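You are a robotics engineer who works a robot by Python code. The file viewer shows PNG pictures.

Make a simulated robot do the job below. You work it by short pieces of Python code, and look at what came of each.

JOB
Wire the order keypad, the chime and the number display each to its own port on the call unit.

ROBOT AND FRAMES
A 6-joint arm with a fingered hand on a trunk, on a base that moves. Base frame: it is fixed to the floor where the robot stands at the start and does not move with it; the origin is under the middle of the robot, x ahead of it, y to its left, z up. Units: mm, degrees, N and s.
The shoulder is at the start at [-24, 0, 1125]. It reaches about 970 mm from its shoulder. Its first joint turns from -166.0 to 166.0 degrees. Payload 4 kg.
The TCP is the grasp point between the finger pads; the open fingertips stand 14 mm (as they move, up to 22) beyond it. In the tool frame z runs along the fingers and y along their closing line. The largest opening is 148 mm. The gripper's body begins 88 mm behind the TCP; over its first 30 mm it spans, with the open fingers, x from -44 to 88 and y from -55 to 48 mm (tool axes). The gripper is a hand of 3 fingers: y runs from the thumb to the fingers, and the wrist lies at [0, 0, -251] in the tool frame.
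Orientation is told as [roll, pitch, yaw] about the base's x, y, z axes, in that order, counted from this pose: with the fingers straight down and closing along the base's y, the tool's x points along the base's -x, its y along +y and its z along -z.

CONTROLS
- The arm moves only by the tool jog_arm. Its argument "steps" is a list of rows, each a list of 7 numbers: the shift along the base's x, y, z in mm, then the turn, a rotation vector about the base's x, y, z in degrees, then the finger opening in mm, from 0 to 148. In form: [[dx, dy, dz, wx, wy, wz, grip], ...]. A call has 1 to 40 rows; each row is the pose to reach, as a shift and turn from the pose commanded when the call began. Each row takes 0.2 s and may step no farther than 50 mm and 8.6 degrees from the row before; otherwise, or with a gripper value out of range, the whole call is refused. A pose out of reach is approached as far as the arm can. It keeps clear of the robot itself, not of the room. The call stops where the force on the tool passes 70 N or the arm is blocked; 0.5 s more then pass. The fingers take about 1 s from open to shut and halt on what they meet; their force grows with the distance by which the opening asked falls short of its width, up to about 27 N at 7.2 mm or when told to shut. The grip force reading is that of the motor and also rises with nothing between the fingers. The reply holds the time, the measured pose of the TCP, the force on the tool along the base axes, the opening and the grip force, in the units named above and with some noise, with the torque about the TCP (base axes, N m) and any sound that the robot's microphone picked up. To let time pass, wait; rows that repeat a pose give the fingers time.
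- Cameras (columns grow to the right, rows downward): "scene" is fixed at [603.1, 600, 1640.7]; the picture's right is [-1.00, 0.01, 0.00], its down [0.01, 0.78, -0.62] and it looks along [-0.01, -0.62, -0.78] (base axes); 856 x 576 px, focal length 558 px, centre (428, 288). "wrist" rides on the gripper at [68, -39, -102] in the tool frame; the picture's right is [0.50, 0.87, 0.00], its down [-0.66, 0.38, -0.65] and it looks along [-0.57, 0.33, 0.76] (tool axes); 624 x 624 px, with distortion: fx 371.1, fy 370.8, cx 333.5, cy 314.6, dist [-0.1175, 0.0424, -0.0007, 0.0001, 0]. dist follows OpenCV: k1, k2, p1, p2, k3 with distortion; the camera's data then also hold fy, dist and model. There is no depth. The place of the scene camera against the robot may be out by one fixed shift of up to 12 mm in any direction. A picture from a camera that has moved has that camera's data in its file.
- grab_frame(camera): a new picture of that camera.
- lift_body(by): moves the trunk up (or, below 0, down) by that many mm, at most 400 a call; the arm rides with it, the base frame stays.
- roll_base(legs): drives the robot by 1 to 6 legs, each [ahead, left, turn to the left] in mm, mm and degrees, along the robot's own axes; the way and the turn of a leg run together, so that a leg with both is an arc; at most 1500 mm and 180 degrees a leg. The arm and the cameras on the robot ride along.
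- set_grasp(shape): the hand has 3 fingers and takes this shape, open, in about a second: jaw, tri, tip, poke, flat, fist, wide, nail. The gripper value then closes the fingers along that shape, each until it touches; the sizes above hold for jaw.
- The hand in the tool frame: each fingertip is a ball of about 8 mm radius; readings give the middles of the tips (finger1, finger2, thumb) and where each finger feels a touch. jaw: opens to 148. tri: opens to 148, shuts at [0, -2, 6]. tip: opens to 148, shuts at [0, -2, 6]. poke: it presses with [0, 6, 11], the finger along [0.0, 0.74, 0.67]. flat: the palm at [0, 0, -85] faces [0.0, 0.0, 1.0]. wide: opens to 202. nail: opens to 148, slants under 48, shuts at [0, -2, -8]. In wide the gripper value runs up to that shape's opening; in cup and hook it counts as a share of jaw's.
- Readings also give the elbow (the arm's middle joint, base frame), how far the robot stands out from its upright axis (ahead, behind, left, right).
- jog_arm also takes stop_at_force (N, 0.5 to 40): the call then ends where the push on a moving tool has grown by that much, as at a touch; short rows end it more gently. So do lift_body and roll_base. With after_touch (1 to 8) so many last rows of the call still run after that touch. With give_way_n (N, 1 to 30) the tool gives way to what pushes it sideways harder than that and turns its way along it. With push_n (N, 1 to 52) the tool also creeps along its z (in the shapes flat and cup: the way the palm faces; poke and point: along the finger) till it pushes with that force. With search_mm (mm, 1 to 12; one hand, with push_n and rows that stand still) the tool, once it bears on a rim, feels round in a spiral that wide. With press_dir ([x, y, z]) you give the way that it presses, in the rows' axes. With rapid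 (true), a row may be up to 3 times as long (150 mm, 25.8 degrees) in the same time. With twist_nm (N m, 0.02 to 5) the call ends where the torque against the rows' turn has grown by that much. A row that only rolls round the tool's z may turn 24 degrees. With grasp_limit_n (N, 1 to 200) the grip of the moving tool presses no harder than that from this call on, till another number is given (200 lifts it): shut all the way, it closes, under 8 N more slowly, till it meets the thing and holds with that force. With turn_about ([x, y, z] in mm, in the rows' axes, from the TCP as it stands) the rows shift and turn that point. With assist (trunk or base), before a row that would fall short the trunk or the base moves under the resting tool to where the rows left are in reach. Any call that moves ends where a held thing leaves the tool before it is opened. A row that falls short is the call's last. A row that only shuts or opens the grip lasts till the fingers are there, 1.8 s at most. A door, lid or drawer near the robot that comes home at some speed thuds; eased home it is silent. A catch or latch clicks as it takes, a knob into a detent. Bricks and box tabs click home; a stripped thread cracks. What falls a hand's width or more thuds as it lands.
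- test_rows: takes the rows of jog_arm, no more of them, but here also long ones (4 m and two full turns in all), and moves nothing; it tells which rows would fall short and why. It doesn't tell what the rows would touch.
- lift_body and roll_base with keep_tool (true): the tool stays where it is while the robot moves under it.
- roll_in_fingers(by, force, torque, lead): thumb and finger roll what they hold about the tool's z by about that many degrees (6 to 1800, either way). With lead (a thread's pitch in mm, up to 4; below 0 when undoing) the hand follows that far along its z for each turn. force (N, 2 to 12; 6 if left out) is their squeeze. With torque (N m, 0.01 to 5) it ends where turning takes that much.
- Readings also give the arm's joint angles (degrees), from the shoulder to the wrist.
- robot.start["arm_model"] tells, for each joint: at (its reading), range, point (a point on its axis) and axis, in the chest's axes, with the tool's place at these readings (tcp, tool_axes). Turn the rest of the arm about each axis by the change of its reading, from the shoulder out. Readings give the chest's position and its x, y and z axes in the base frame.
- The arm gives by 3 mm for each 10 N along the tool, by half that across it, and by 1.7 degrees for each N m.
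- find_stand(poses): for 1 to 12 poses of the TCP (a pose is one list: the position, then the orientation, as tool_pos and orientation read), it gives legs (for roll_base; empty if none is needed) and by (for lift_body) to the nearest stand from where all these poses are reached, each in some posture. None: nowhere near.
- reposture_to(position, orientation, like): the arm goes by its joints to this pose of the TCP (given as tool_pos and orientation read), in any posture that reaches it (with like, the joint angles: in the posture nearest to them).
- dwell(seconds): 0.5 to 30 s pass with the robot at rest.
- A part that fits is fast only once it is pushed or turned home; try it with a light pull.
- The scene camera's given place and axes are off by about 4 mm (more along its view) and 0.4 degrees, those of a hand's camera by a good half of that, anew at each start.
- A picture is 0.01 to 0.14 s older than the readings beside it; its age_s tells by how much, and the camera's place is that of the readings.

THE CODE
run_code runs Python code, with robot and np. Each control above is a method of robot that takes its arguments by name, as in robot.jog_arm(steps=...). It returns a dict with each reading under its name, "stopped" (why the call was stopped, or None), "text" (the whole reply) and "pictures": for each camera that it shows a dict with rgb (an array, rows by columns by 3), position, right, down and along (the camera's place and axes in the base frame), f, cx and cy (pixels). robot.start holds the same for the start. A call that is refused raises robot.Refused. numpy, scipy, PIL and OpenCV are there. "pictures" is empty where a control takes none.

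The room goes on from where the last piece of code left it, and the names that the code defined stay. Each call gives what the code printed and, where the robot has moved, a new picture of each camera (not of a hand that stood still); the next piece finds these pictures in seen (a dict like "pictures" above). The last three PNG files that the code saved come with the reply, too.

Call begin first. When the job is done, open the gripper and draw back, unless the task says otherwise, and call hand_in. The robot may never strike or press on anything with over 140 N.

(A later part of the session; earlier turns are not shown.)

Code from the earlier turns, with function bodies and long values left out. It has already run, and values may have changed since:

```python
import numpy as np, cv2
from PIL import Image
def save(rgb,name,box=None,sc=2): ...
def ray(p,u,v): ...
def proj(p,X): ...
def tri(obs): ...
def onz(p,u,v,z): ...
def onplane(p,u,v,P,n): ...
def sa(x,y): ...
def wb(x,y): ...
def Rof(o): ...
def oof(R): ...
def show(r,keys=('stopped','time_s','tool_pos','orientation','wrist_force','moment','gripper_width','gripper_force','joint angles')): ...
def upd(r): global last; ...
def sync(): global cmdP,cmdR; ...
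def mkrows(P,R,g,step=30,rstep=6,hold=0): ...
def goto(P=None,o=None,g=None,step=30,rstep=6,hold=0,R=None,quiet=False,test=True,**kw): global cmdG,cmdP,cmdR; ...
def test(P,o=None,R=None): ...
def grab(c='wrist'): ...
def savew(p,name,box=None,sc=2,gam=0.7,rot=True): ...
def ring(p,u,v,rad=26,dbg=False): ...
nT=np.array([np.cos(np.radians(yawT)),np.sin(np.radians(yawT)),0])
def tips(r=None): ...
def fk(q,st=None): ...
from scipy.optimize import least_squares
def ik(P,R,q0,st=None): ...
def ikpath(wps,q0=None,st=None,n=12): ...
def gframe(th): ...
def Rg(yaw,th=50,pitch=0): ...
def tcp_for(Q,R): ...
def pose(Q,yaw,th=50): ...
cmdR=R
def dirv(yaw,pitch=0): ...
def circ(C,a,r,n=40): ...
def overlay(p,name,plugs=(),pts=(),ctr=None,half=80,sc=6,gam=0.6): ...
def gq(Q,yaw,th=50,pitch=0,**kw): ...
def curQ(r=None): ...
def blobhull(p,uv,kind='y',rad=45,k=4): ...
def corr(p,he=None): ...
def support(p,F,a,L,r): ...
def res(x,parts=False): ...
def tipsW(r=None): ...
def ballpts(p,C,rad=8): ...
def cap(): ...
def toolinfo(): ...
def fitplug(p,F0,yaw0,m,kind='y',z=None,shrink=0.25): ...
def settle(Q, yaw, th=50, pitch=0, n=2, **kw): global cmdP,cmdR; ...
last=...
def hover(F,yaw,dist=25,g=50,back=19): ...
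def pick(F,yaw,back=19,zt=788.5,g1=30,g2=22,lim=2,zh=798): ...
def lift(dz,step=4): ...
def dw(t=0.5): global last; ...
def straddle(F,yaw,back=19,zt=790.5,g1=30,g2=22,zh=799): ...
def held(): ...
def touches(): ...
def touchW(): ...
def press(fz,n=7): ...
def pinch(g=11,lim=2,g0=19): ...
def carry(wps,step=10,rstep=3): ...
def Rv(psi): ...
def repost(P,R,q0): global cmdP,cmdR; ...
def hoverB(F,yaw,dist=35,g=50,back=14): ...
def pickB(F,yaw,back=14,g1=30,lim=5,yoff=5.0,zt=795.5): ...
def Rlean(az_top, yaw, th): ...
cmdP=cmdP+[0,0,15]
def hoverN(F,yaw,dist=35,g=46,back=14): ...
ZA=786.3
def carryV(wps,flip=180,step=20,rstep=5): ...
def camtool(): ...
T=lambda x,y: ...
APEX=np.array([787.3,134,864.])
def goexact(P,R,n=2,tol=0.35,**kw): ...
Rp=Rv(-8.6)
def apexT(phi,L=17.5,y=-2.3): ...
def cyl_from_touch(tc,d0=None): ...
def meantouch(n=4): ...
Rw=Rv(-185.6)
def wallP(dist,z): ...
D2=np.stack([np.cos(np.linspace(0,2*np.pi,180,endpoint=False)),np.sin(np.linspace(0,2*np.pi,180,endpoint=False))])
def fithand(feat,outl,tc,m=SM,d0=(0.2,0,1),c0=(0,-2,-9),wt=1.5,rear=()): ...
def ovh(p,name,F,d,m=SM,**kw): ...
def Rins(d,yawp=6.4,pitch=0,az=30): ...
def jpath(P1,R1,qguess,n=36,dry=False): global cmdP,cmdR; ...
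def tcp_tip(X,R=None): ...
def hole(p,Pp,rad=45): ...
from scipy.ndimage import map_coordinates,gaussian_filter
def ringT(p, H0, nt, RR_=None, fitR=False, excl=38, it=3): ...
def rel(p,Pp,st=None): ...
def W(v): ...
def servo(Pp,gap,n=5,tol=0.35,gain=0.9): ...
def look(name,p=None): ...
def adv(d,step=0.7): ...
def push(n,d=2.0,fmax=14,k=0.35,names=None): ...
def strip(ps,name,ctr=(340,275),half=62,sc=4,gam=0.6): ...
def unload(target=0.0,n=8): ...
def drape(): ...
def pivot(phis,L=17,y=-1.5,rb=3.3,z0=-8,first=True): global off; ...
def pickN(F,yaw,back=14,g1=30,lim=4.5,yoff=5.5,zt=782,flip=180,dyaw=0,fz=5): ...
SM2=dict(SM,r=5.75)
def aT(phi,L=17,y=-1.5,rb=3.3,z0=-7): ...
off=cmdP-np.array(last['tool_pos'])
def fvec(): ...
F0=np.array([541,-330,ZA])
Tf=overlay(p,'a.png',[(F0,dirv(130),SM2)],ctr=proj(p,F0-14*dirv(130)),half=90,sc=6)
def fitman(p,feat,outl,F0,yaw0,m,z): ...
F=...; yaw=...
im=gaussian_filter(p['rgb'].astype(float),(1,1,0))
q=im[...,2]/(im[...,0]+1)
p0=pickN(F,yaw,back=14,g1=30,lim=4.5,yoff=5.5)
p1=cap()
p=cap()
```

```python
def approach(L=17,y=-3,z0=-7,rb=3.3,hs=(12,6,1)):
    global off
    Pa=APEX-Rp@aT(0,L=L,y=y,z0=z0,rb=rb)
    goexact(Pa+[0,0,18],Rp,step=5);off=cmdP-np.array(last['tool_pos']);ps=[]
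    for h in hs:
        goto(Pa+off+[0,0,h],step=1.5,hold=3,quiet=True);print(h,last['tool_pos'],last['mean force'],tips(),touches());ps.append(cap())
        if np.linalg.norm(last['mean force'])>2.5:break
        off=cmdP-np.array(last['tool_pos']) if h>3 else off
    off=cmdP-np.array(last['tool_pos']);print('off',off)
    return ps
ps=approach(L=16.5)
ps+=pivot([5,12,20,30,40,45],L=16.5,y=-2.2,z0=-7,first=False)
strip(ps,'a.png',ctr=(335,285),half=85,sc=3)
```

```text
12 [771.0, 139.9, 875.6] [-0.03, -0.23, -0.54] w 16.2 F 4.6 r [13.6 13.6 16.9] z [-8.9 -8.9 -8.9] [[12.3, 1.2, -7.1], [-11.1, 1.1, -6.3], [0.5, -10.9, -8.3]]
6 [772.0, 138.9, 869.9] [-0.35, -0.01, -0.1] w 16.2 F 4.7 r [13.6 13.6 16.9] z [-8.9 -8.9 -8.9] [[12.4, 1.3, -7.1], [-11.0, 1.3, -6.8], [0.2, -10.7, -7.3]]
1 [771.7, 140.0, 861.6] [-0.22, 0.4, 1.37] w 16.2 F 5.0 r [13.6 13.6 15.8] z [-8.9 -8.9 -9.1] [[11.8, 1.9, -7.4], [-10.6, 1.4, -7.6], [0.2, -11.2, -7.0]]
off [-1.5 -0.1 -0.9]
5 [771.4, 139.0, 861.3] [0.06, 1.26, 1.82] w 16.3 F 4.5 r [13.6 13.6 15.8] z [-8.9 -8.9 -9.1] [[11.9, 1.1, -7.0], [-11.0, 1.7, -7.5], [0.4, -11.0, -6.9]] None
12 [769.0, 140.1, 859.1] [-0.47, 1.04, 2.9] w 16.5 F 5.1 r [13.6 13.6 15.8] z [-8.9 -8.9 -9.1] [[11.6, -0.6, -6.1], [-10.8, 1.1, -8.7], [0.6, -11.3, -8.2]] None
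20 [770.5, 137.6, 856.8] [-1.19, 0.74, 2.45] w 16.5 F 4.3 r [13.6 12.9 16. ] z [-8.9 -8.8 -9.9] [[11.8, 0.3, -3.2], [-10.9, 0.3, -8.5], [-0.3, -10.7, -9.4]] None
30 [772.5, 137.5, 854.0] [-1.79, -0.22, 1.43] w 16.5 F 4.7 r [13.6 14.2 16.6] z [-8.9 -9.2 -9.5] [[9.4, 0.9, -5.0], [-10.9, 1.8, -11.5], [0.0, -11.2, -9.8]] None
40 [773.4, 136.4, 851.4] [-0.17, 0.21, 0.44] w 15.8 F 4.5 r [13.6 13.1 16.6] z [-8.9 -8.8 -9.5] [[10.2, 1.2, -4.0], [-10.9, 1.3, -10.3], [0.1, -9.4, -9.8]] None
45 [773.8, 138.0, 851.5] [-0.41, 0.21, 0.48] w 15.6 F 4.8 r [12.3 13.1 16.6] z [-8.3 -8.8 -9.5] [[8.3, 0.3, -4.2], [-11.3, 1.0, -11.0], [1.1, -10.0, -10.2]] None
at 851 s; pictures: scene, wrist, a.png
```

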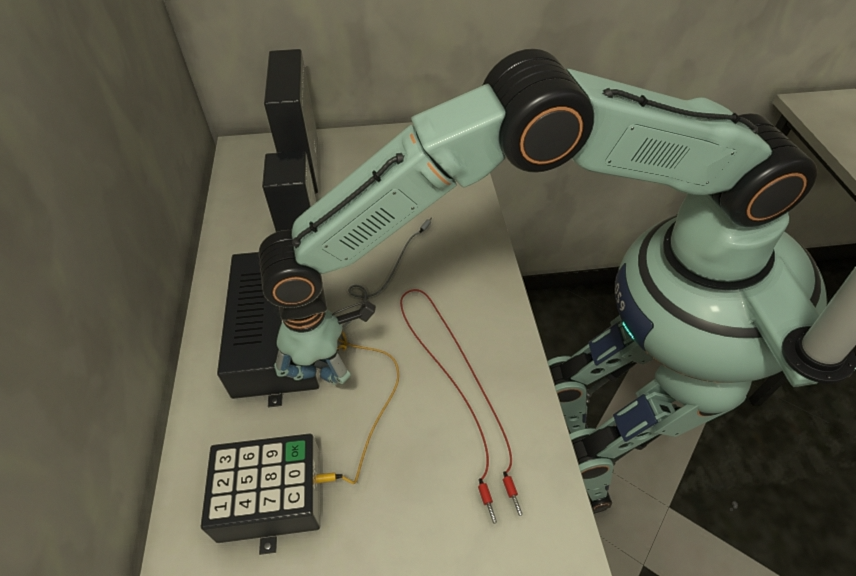

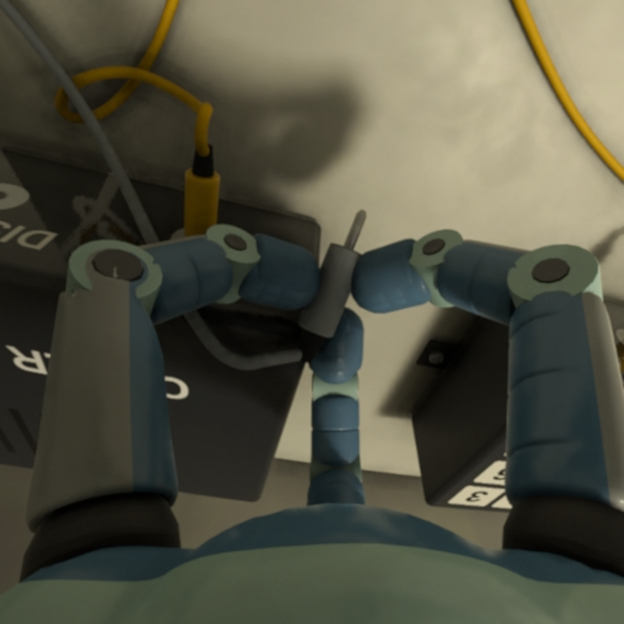

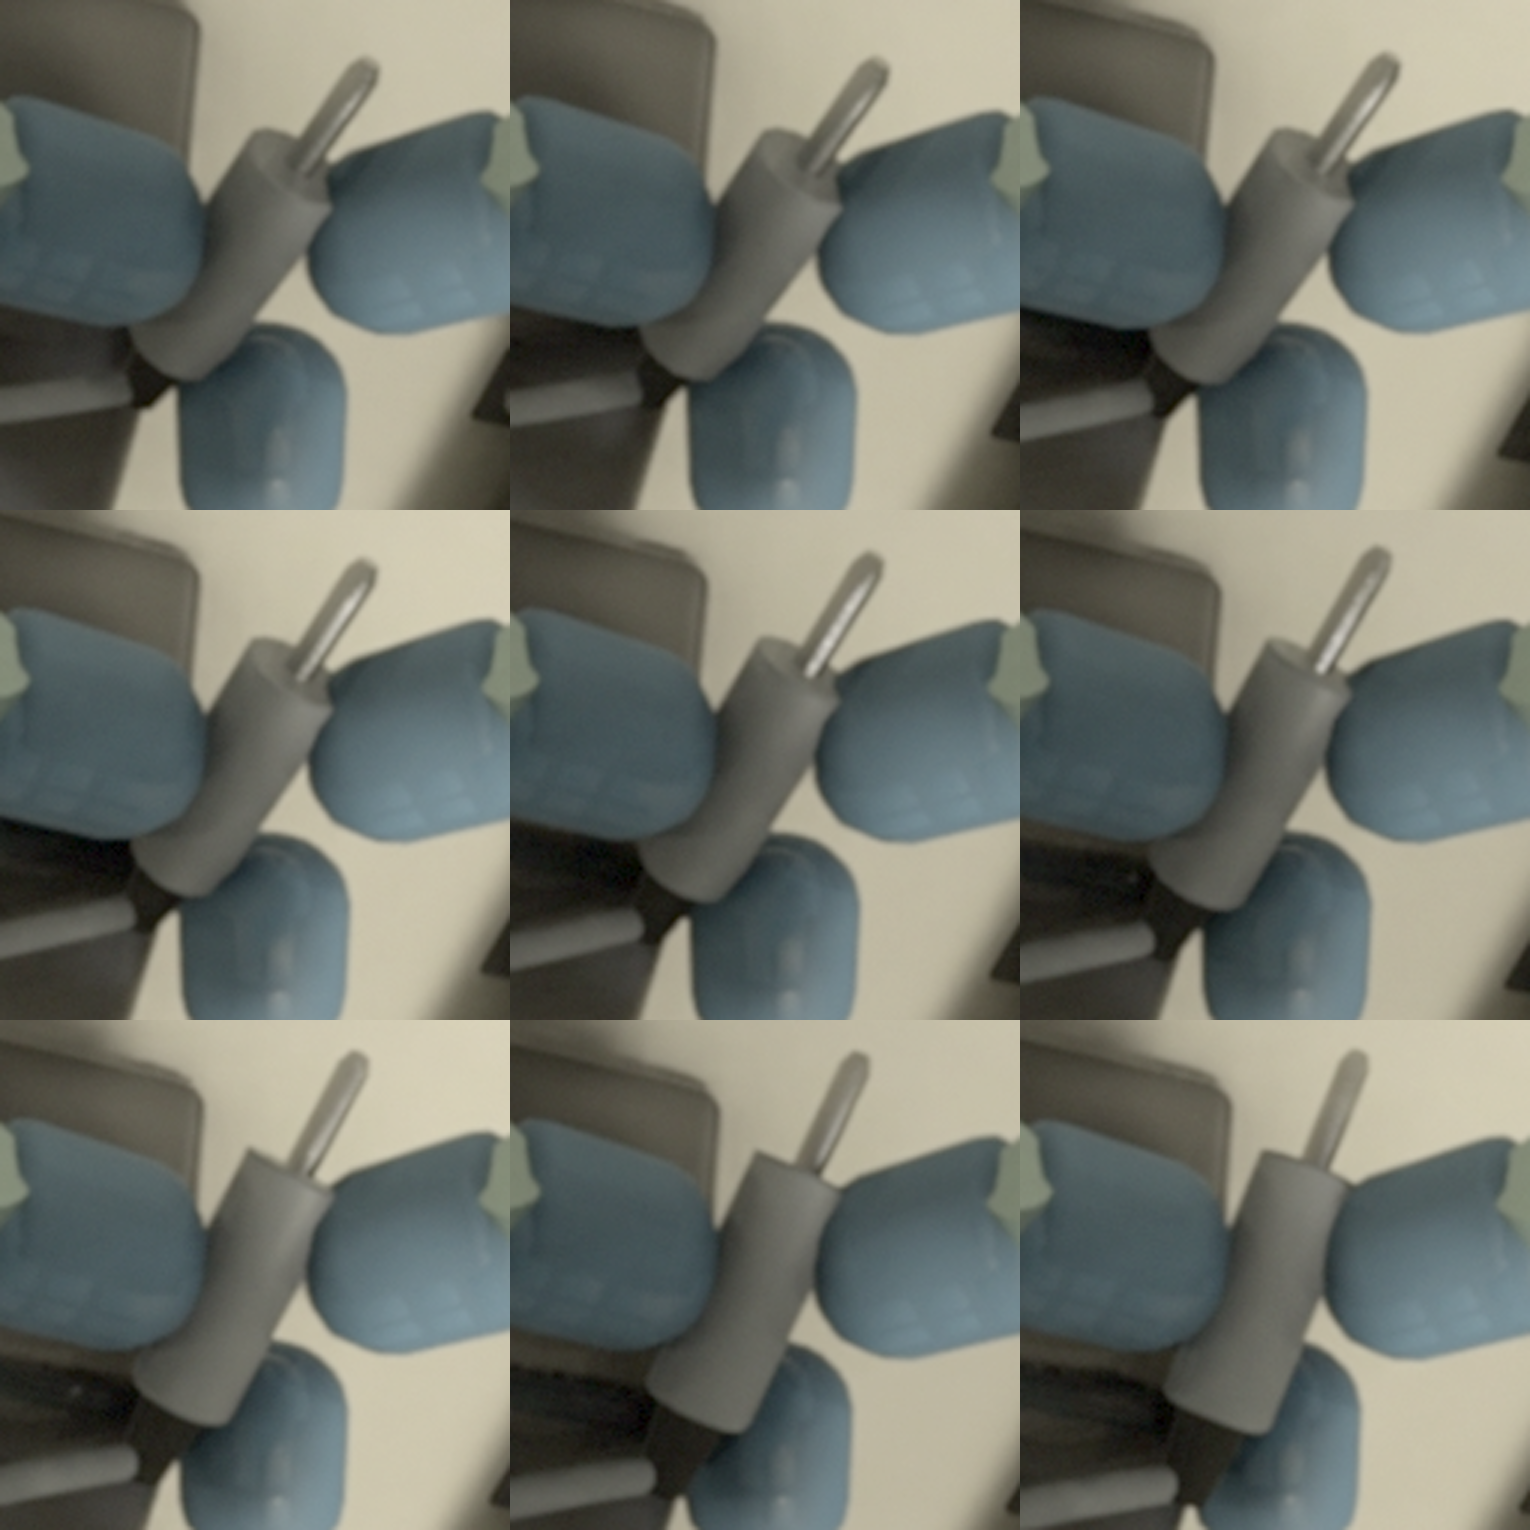

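```python
tc=meantouch(3);print(tc,tips(),last['mean force']);p=cap()
Tf=overlay(p,'a.png',ctr=(335,285),half=90,sc=6)
```

```text
[[  9.27   1.3   -3.63]
 [-11.1    0.83 -10.67]
 [  1.43  -9.7   -9.67]] w 15.1 F 4.2 r [13.7 12.9 16.6] z [-8.9 -9.  -9.5] [0.12, 0.53, 0.1]
at 852 s; pictures: scene, wrist, a.png
```

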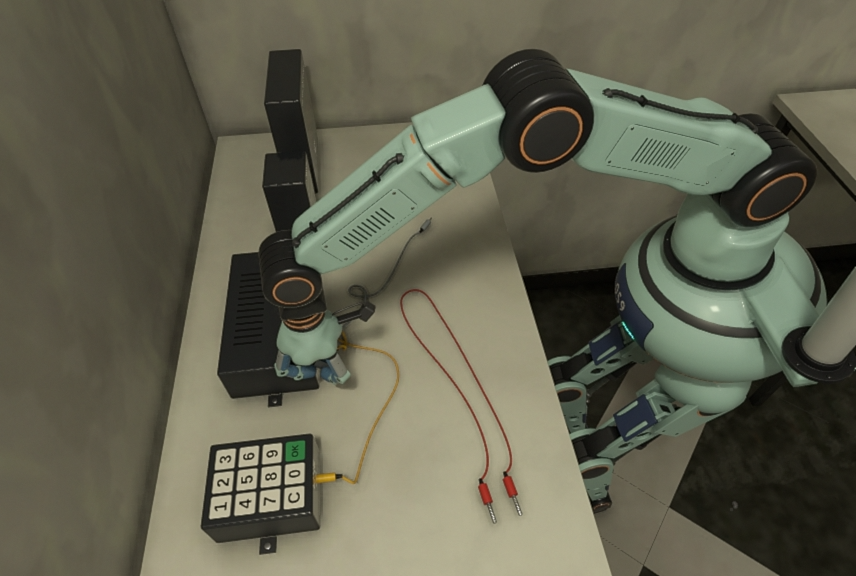

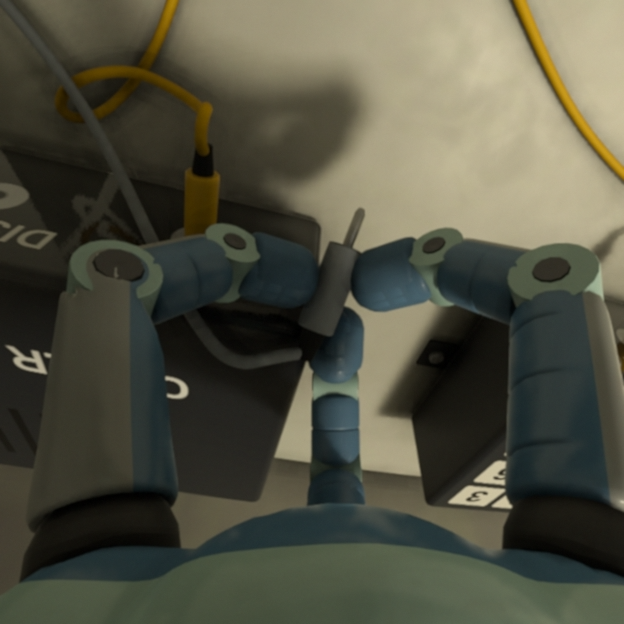

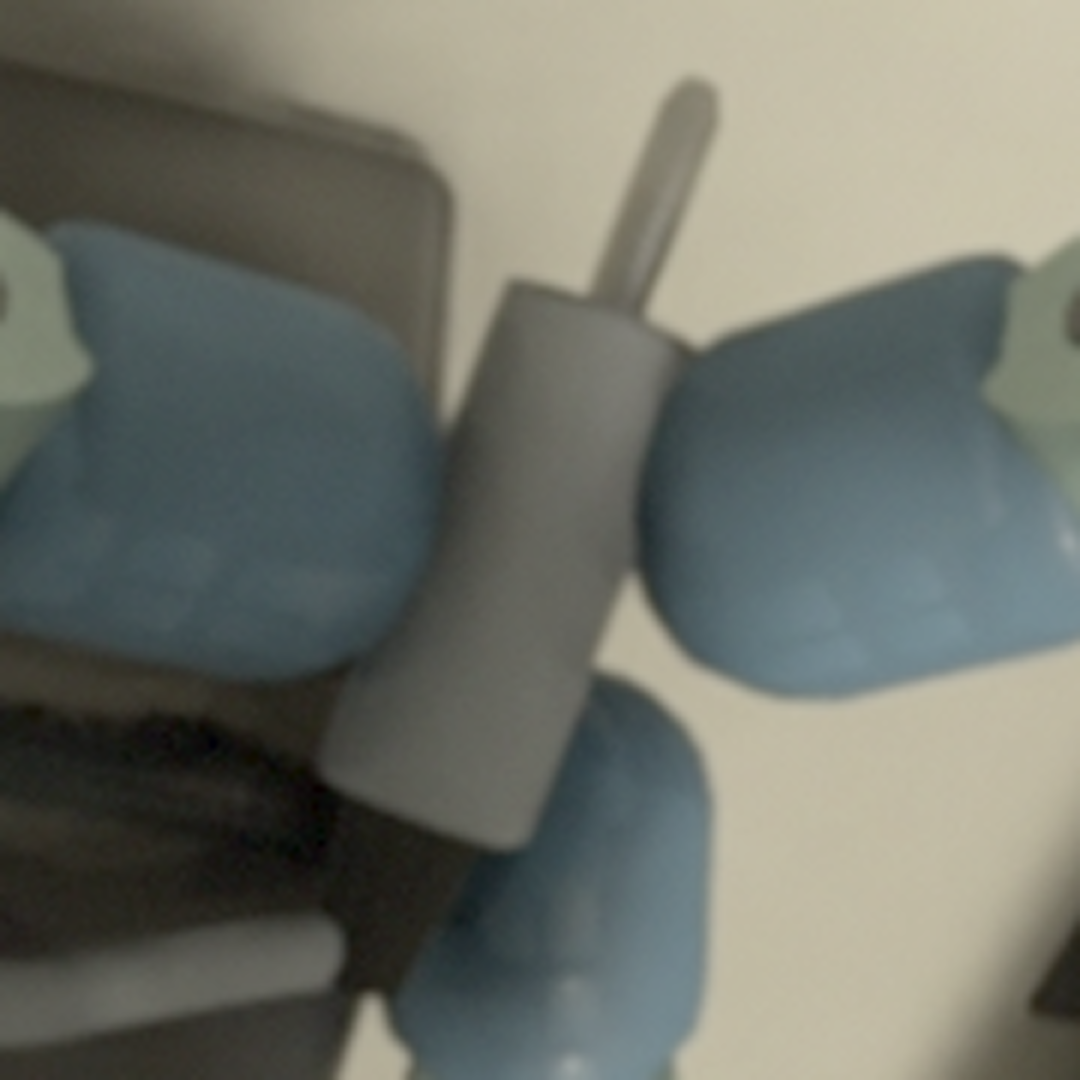

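```python
Fh,dh=fithand([(-12.25,Tf(688,105),1),(27.5,Tf(420,808),0.7)],[Tf(510,280),Tf(695,352),Tf(320,765),Tf(520,850)],tc,m=SM2,d0=(0.8,0,0.6))
ps=pivot([50,55],L=16.5,y=-2.2,z0=-8,first=False)
strip([p]+ps,'a.png',ctr=(335,285),half=85,sc=3)
```

```text
F [14.8  -4.77 -0.72] tip [26.67 -5.91  6.61] d [ 0.85 -0.08  0.52] tilt 58.4 az -5 res [ 0.02 -0.38  0.   -0.17  0.57  0.27  0.16  0.59 -0.27  0.64  0.73]
stations [6.7, 27.6, 15.6]
50 [774.0, 137.9, 848.1] [-0.15, 0.65, 0.11] w 13.7 F 4.0 r [13.7 12.9 14.8] z [-10.   -9.   -9.3] [[9.6, 0.9, -5.3], [-9.6, 0.7, -11.5], [2.4, -8.9, -9.4]] None
55 [775.8, 137.4, 846.4] [0.17, 1.82, 0.2] w 13.8 F 4.4 r [14.  12.9 14.8] z [-9.  -9.  -9.3] [[8.4, 1.3, -5.3], [-9.7, 0.0, -10.9], [2.1, -9.1, -8.5]] None
at 855 s; pictures: scene, wrist, a.png
```

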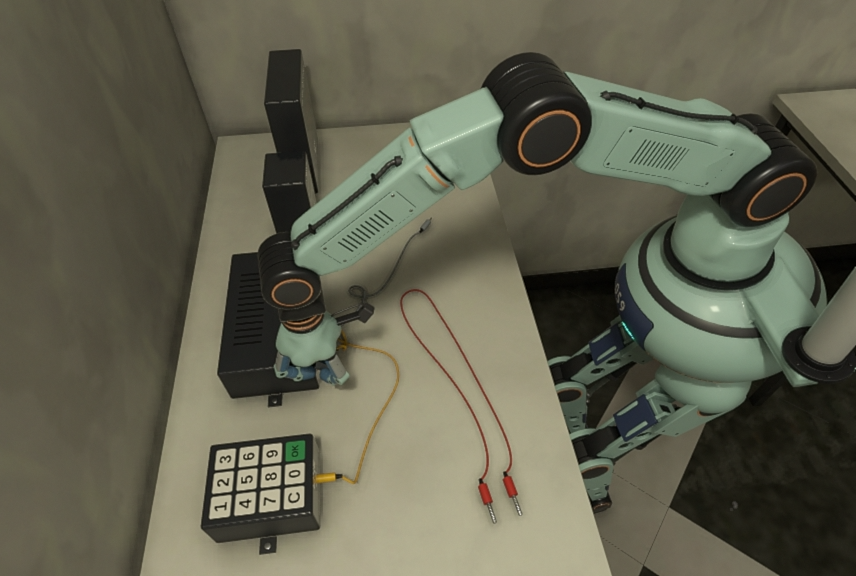

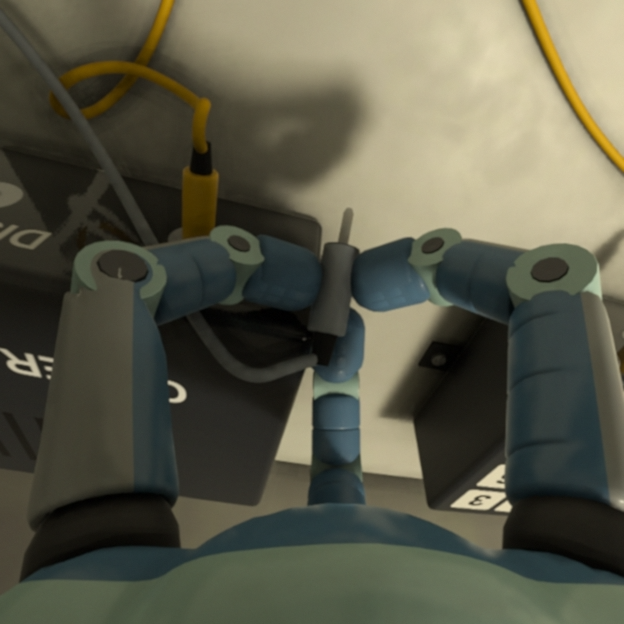

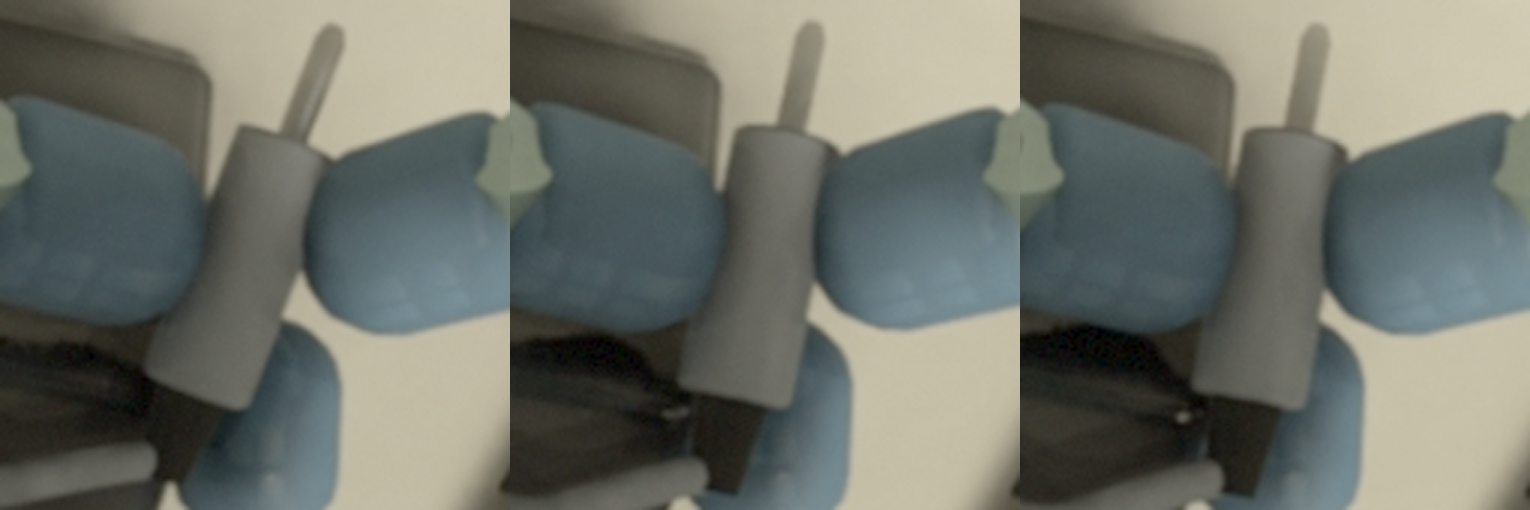

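```python
def toWall():
    goto(cmdP+Rp@np.array([8,4,-6]),step=3,hold=2,quiet=True);print(tips(),touches())
    goto([755,140,892],step=12,hold=1,quiet=True);print(tips(),touches())
    for psi in [-70,-130,-185.6]:
        r=goto([748,120,892],R=Rv(psi),rstep=6,hold=1,quiet=True);print(r['tool_pos'],r['joint angles'],tips(),r['stopped'])
        if r['stopped']:return False
    return True
toWall()
tc=meantouch(3);print(tc,tips());p=cap()
Tf=overlay(p,'a.png',ctr=(335,285),half=90,sc=6)
```

```text
w 13.8 F 4.2 r [14.  12.6 14.8] z [-9.  -9.8 -9.3] [[8.8, 1.4, -4.9], [-7.2, 1.1, -14.2], [2.5, -9.9, -9.1]]
w 13.9 F 5.2 r [14.  12.6 14.8] z [-9.  -9.8 -9.3] [[9.0, 1.0, -4.3], [-7.0, 1.9, -13.2], [1.9, -8.8, -8.6]]
[750.8, 119.8, 893.4] [-6.5, 44.9, 0.0, 75.0, -1.0, 52.6, -7.3] w 13.3 F 4.1 r [14.  12.8 14.8] z [-9.  -9.  -9.3] None
[749.8, 120.6, 893.6] [-6.5, 44.9, 0.0, 74.9, -0.9, 52.8, 52.8] w 13.3 F 5.0 r [14.  12.8 14.8] z [-9.  -9.  -9.3] None
[749.6, 121.0, 892.9] [-6.3, 44.9, 0.0, 75.0, -0.7, 52.6, 108.2] w 13.3 F 4.4 r [14.  12.8 14.8] z [-9.  -9.  -9.3] None
[[  8.53   0.93  -5.77]
 [ -7.27   1.63 -13.17]
 [  1.7   -9.    -9.03]] w 13.6 F 4.3 r [13.1 12.8 14.8] z [-8.5 -9.  -9.3]
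at 867 s; pictures: scene, wrist, a.png
```

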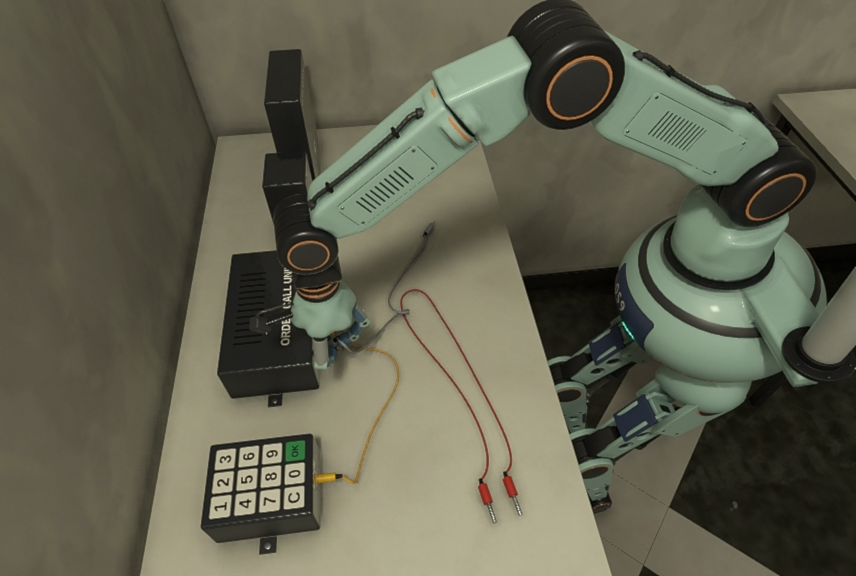

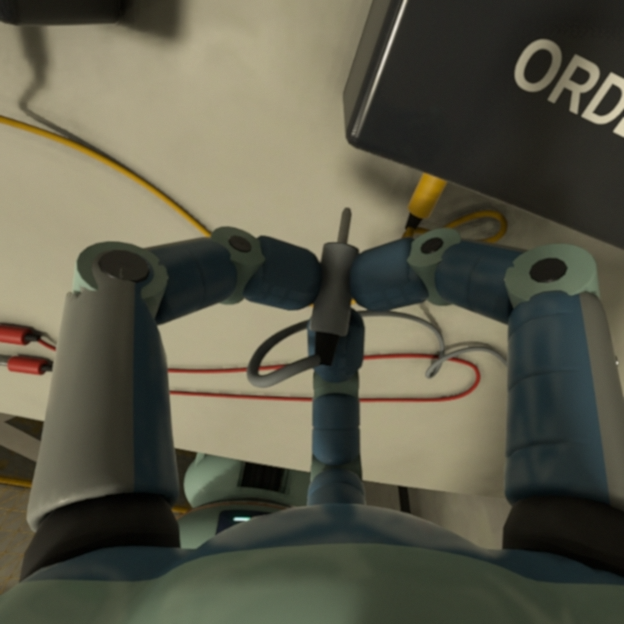

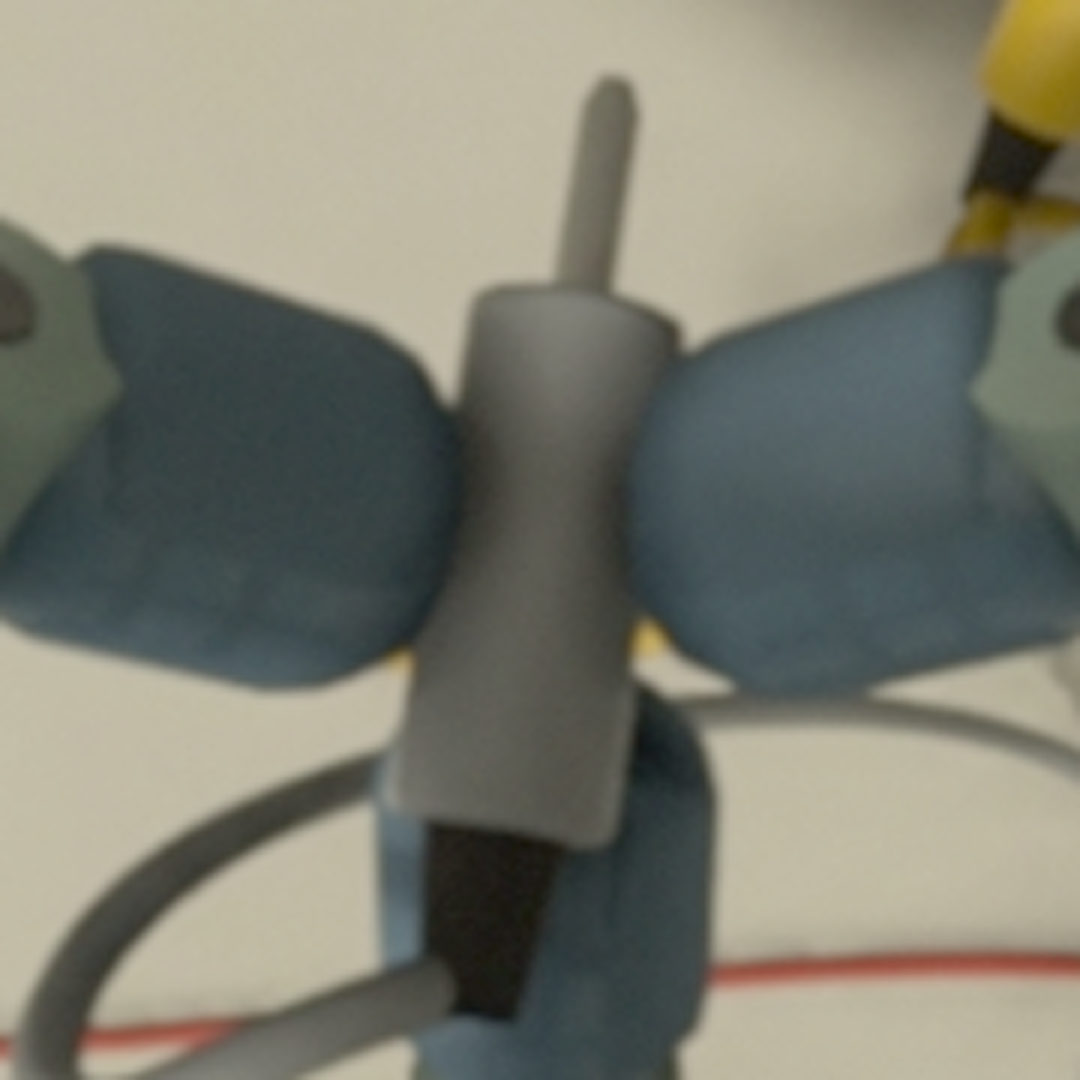

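```python
Fh,dh=fithand([(-12.25,Tf(610,104),1),(27.5,Tf(500,828),0.7),(36.5,Tf(468,1012),0.5)],[Tf(474,298),Tf(683,335),Tf(385,805),Tf(618,838),Tf(585,288)],tc,m=SM2,d0=(0.8,0,0.6))
def wallpush(seq,d0=29,z0=870.5):
    goexact(wallP(d0,z0),Rw,step=8);off=cmdP-np.array(last['tool_pos']);print(off,last['mean force']);ps=[cap()]
    for d_,z_ in seq:
        goto(wallP(d_,z_)+off,step=1.2,hold=3,quiet=True);print(d_,last['tool_pos'],last.get('mean force'),tips(),touches(),last['stopped']);ps.append(cap())
        if last['stopped'] or np.linalg.norm(last['mean force'])>6:break
    goto(cmdP-nT*25,step=5,hold=3,quiet=True);print(tips(),touches());ps.append(cap())
    return ps
ps=wallpush([(22,871),(18,872.5),(15,873.5),(12.5,874.5)])
strip(ps,'a.png',ctr=(338,290),half=90,sc=3)
```

```text
F [13.48 -5.73  0.66] tip [22.76 -8.75 10.7 ] d [ 0.66 -0.22  0.72] tilt 44.2 az -18 res [-0.29 -0.13 -0.26  0.45  0.31 -0.64 -0.36  0.1   0.72  1.41  0.36 -1.4   0.64  1.54]
stations [9.3, 25.3, 14.1]
[-1.5  -1.85 -1.3 ] [-0.35, -0.58, -0.07]
22 [768.3, 101.6, 870.8] [-0.16, -0.11, -0.02] w 12.6 F 5.0 r [12.7 12.3 15. ] z [ -9.2 -10.3  -7.5] [[7.8, 0.5, -4.8], None, [1.6, -8.6, -7.5]] None
18 [772.4, 100.6, 873.2] [-0.43, -0.11, 0.18] w 12.5 F 4.6 r [12.7  9.9 15. ] z [-9.2 -9.4 -7.5] [[7.8, 0.7, -5.8], None, [3.0, -9.8, -5.9]] None
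15 [774.5, 101.5, 872.3] [-0.53, 0.21, -0.09] w 12.5 F 3.0 r [12.7 11.7 15. ] z [-9.2 -9.4 -7.5] [[8.3, 1.1, -7.6], None, [2.8, -9.1, -6.8]] None
12.5 [776.8, 103.5, 873.6] [-0.44, -0.2, -0.31] w 12.5 F 2.5 r [12.7 11.7 15. ] z [-9.2 -9.4 -7.5] [[6.8, 1.6, -7.3], None, [2.4, -8.9, -9.3]] None
w 12.4 F 2.7 r [12.7 11.7 15. ] z [-9.2 -9.4 -7.5] [[7.8, 0.2, -7.1], None, [2.4, -8.8, -6.8]]
at 878 s; pictures: scene, wrist, a.png
```

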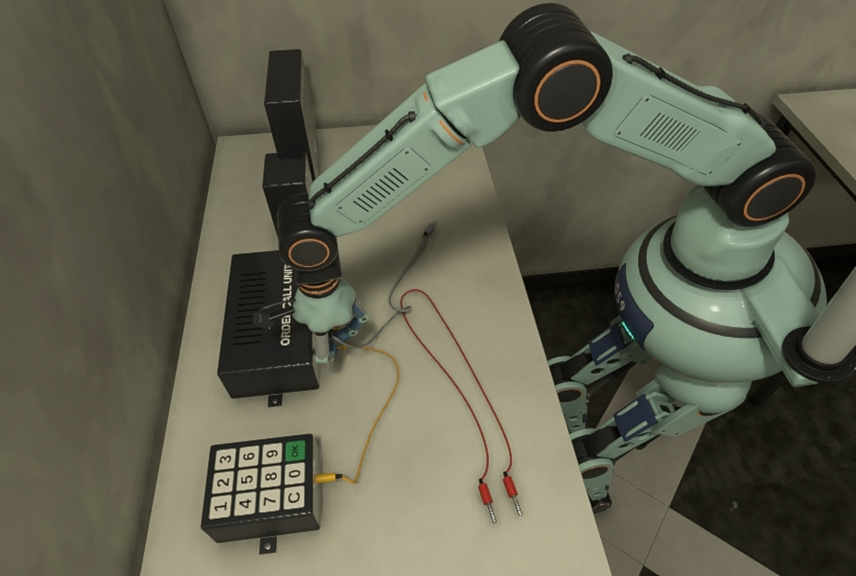

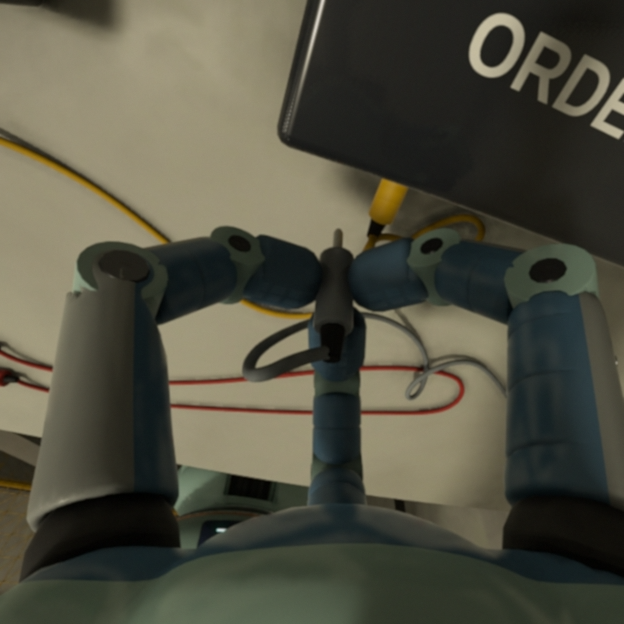

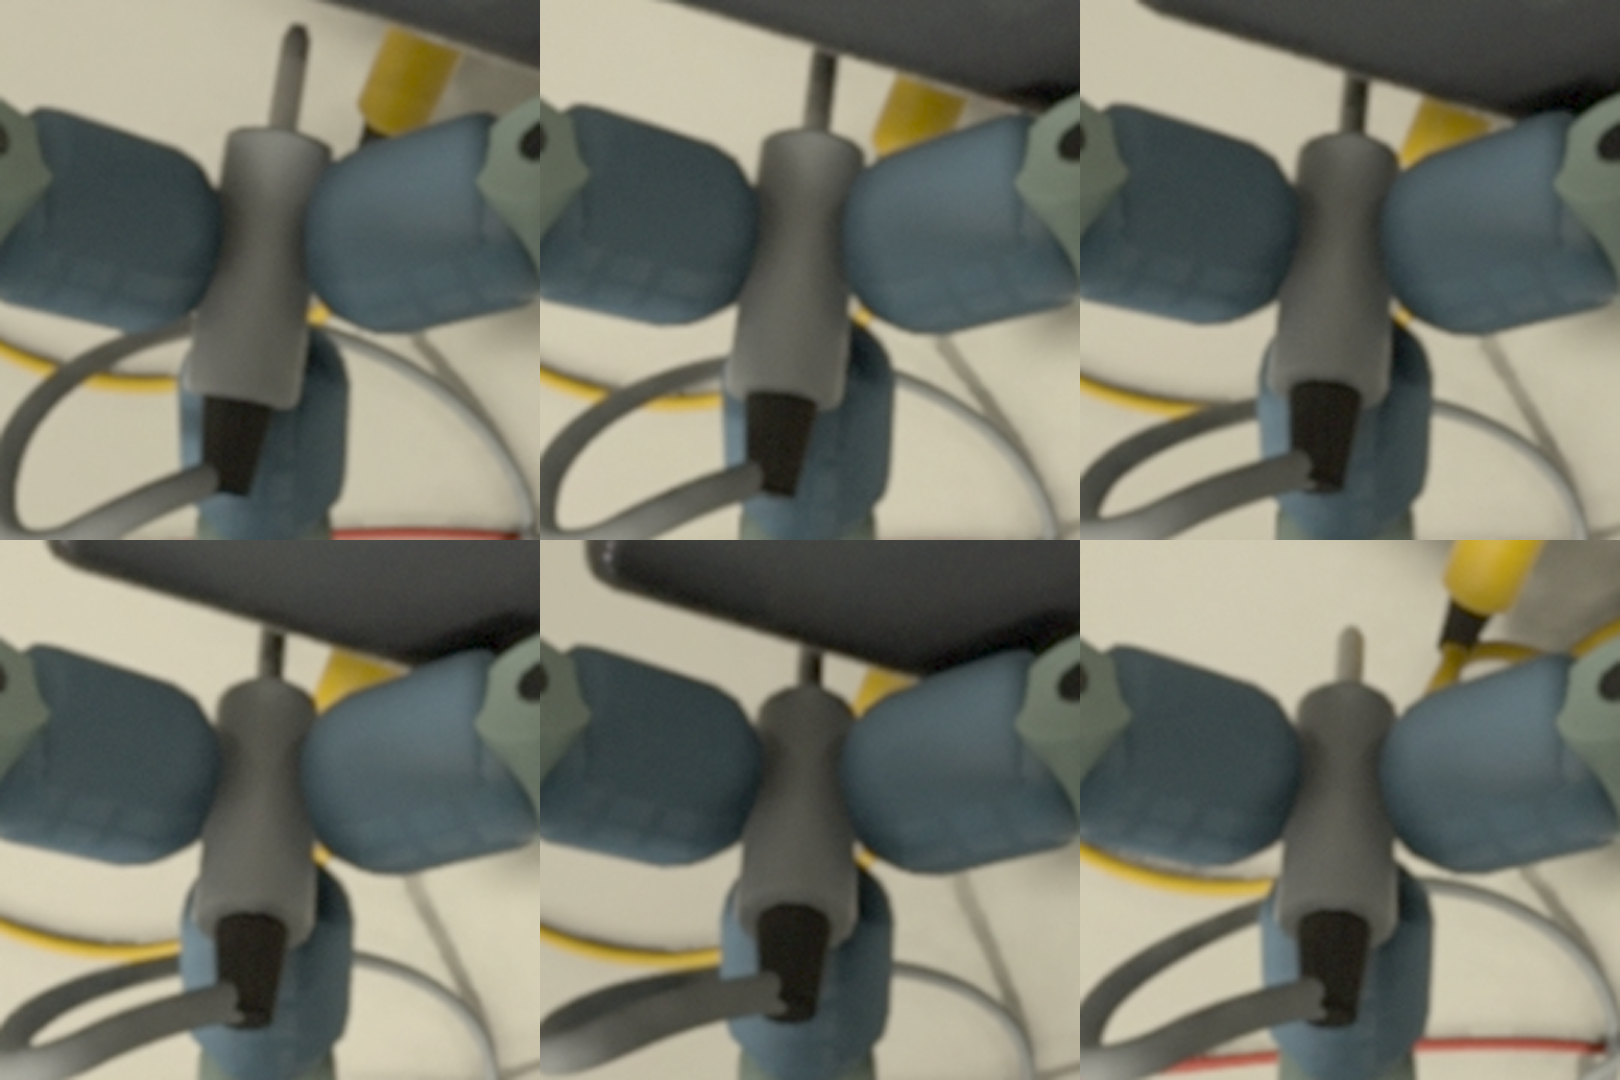

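```python
goto([715,60,880],step=12,hold=1,quiet=True);goto([715,-35,830],step=12,hold=3,quiet=True);print(last['tool_pos'],tips(),touches(),last['joint angles'])
p=cap();Tf=overlay(p,'a.png',ctr=(335,285),half=90,sc=6,pts=[np.r_[(np.array(last['tool_pos'])+cmdR@np.array([11,-6,0]))[:2],780.6]])
```

```text
[717.2, -35.4, 829.9] w 11.6 F 2.3 r [14.  11.1 13.9] z [ -7.8 -10.3  -7.1] [[7.8, 1.3, -7.0], None, [3.1, -9.0, -6.1]] [8.4, 45.0, 0.0, 87.7, 2.1, 39.9, 91.4]
at 882 s; pictures: scene, wrist, a.png
```

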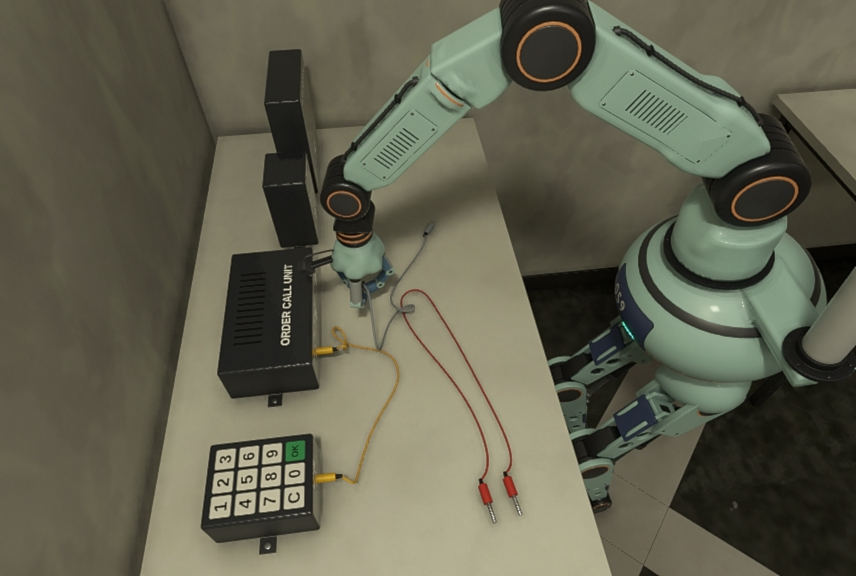

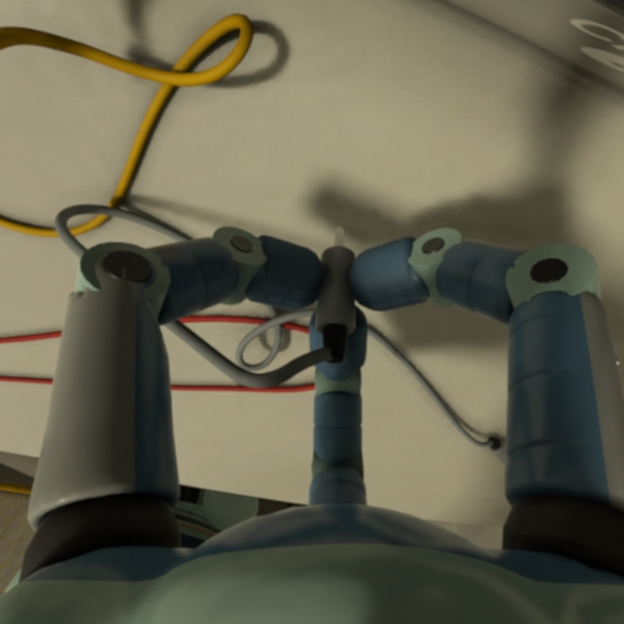

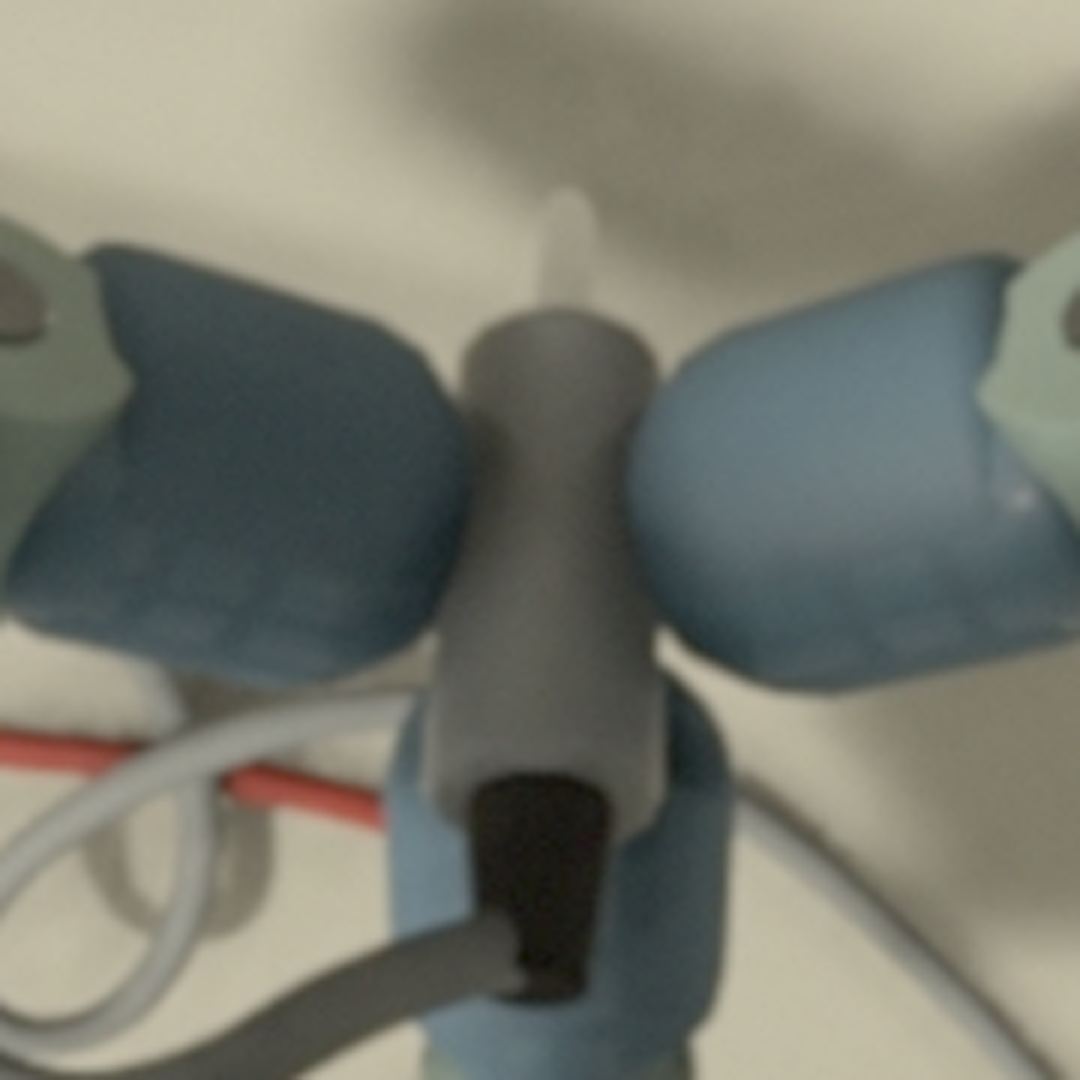

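```python
tc=np.array([t for t in touches() if t is not None])
Fh,dh=fithand([(-12.25,Tf(567,216),1),(27.5,Tf(544,800),0.5),(36.5,Tf(535,975),0.5)],[Tf(462,370),Tf(660,375),Tf(428,770),Tf(668,775),Tf(562,308)],tc,m=SM2,d0=(0.3,0,1))
tipT=Fh+14*dh
goto([715,-35,780.6+tipT[2]+4],step=5,hold=3,quiet=True);print(last['tool_pos'],last['mean force'])
for i in range(10):
    goto(cmdP+[0,0,-0.9],hold=4,quiet=True);print(last['tool_pos'],last['mean force'],touches())
    if last['mean force'][2]>0.8:break
p=cap();ovh(p,'a.png',Fh,dh,m=SM2,ctr=(335,285),half=90,sc=6)
```

```text
F [ 9.   -4.08  2.59] tip [12.67 -5.73 16.  ] d [ 0.26 -0.12  0.96] tilt 16.7 az -24 res [-0.34  0.39 -0.06  0.53  0.18 -0.1  -1.15 -0.56 -0.23  0.77 -0.59 -1.96  1.78]
stations [10.1, 9.3]
[715.3, -35.4, 801.5] [0.06, -0.17, -0.56]
[716.0, -34.7, 800.8] [-0.32, -0.18, -0.01] [[7.8, 1.5, -7.5], None, [3.1, -9.2, -6.3]]
[717.3, -35.1, 799.4] [-0.04, 0.08, -0.23] [[7.7, 2.4, -6.9], None, [2.8, -8.8, -6.4]]
[716.7, -34.6, 798.7] [0.13, -0.01, 0.29] [[8.5, 2.2, -7.4], None, [2.8, -8.7, -5.2]]
[716.7, -34.4, 798.7] [-0.24, -0.15, 0.8] [[7.8, 1.6, -5.7], None, [2.9, -8.5, -4.8]]
[716.7, -34.0, 798.2] [0.0, -0.1, 2.45] [[8.7, 2.4, -4.2], [-2.8, 0.0, -12.0], [2.6, -8.9, -5.3]]
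at 889 s; pictures: scene, wrist, a.png
```

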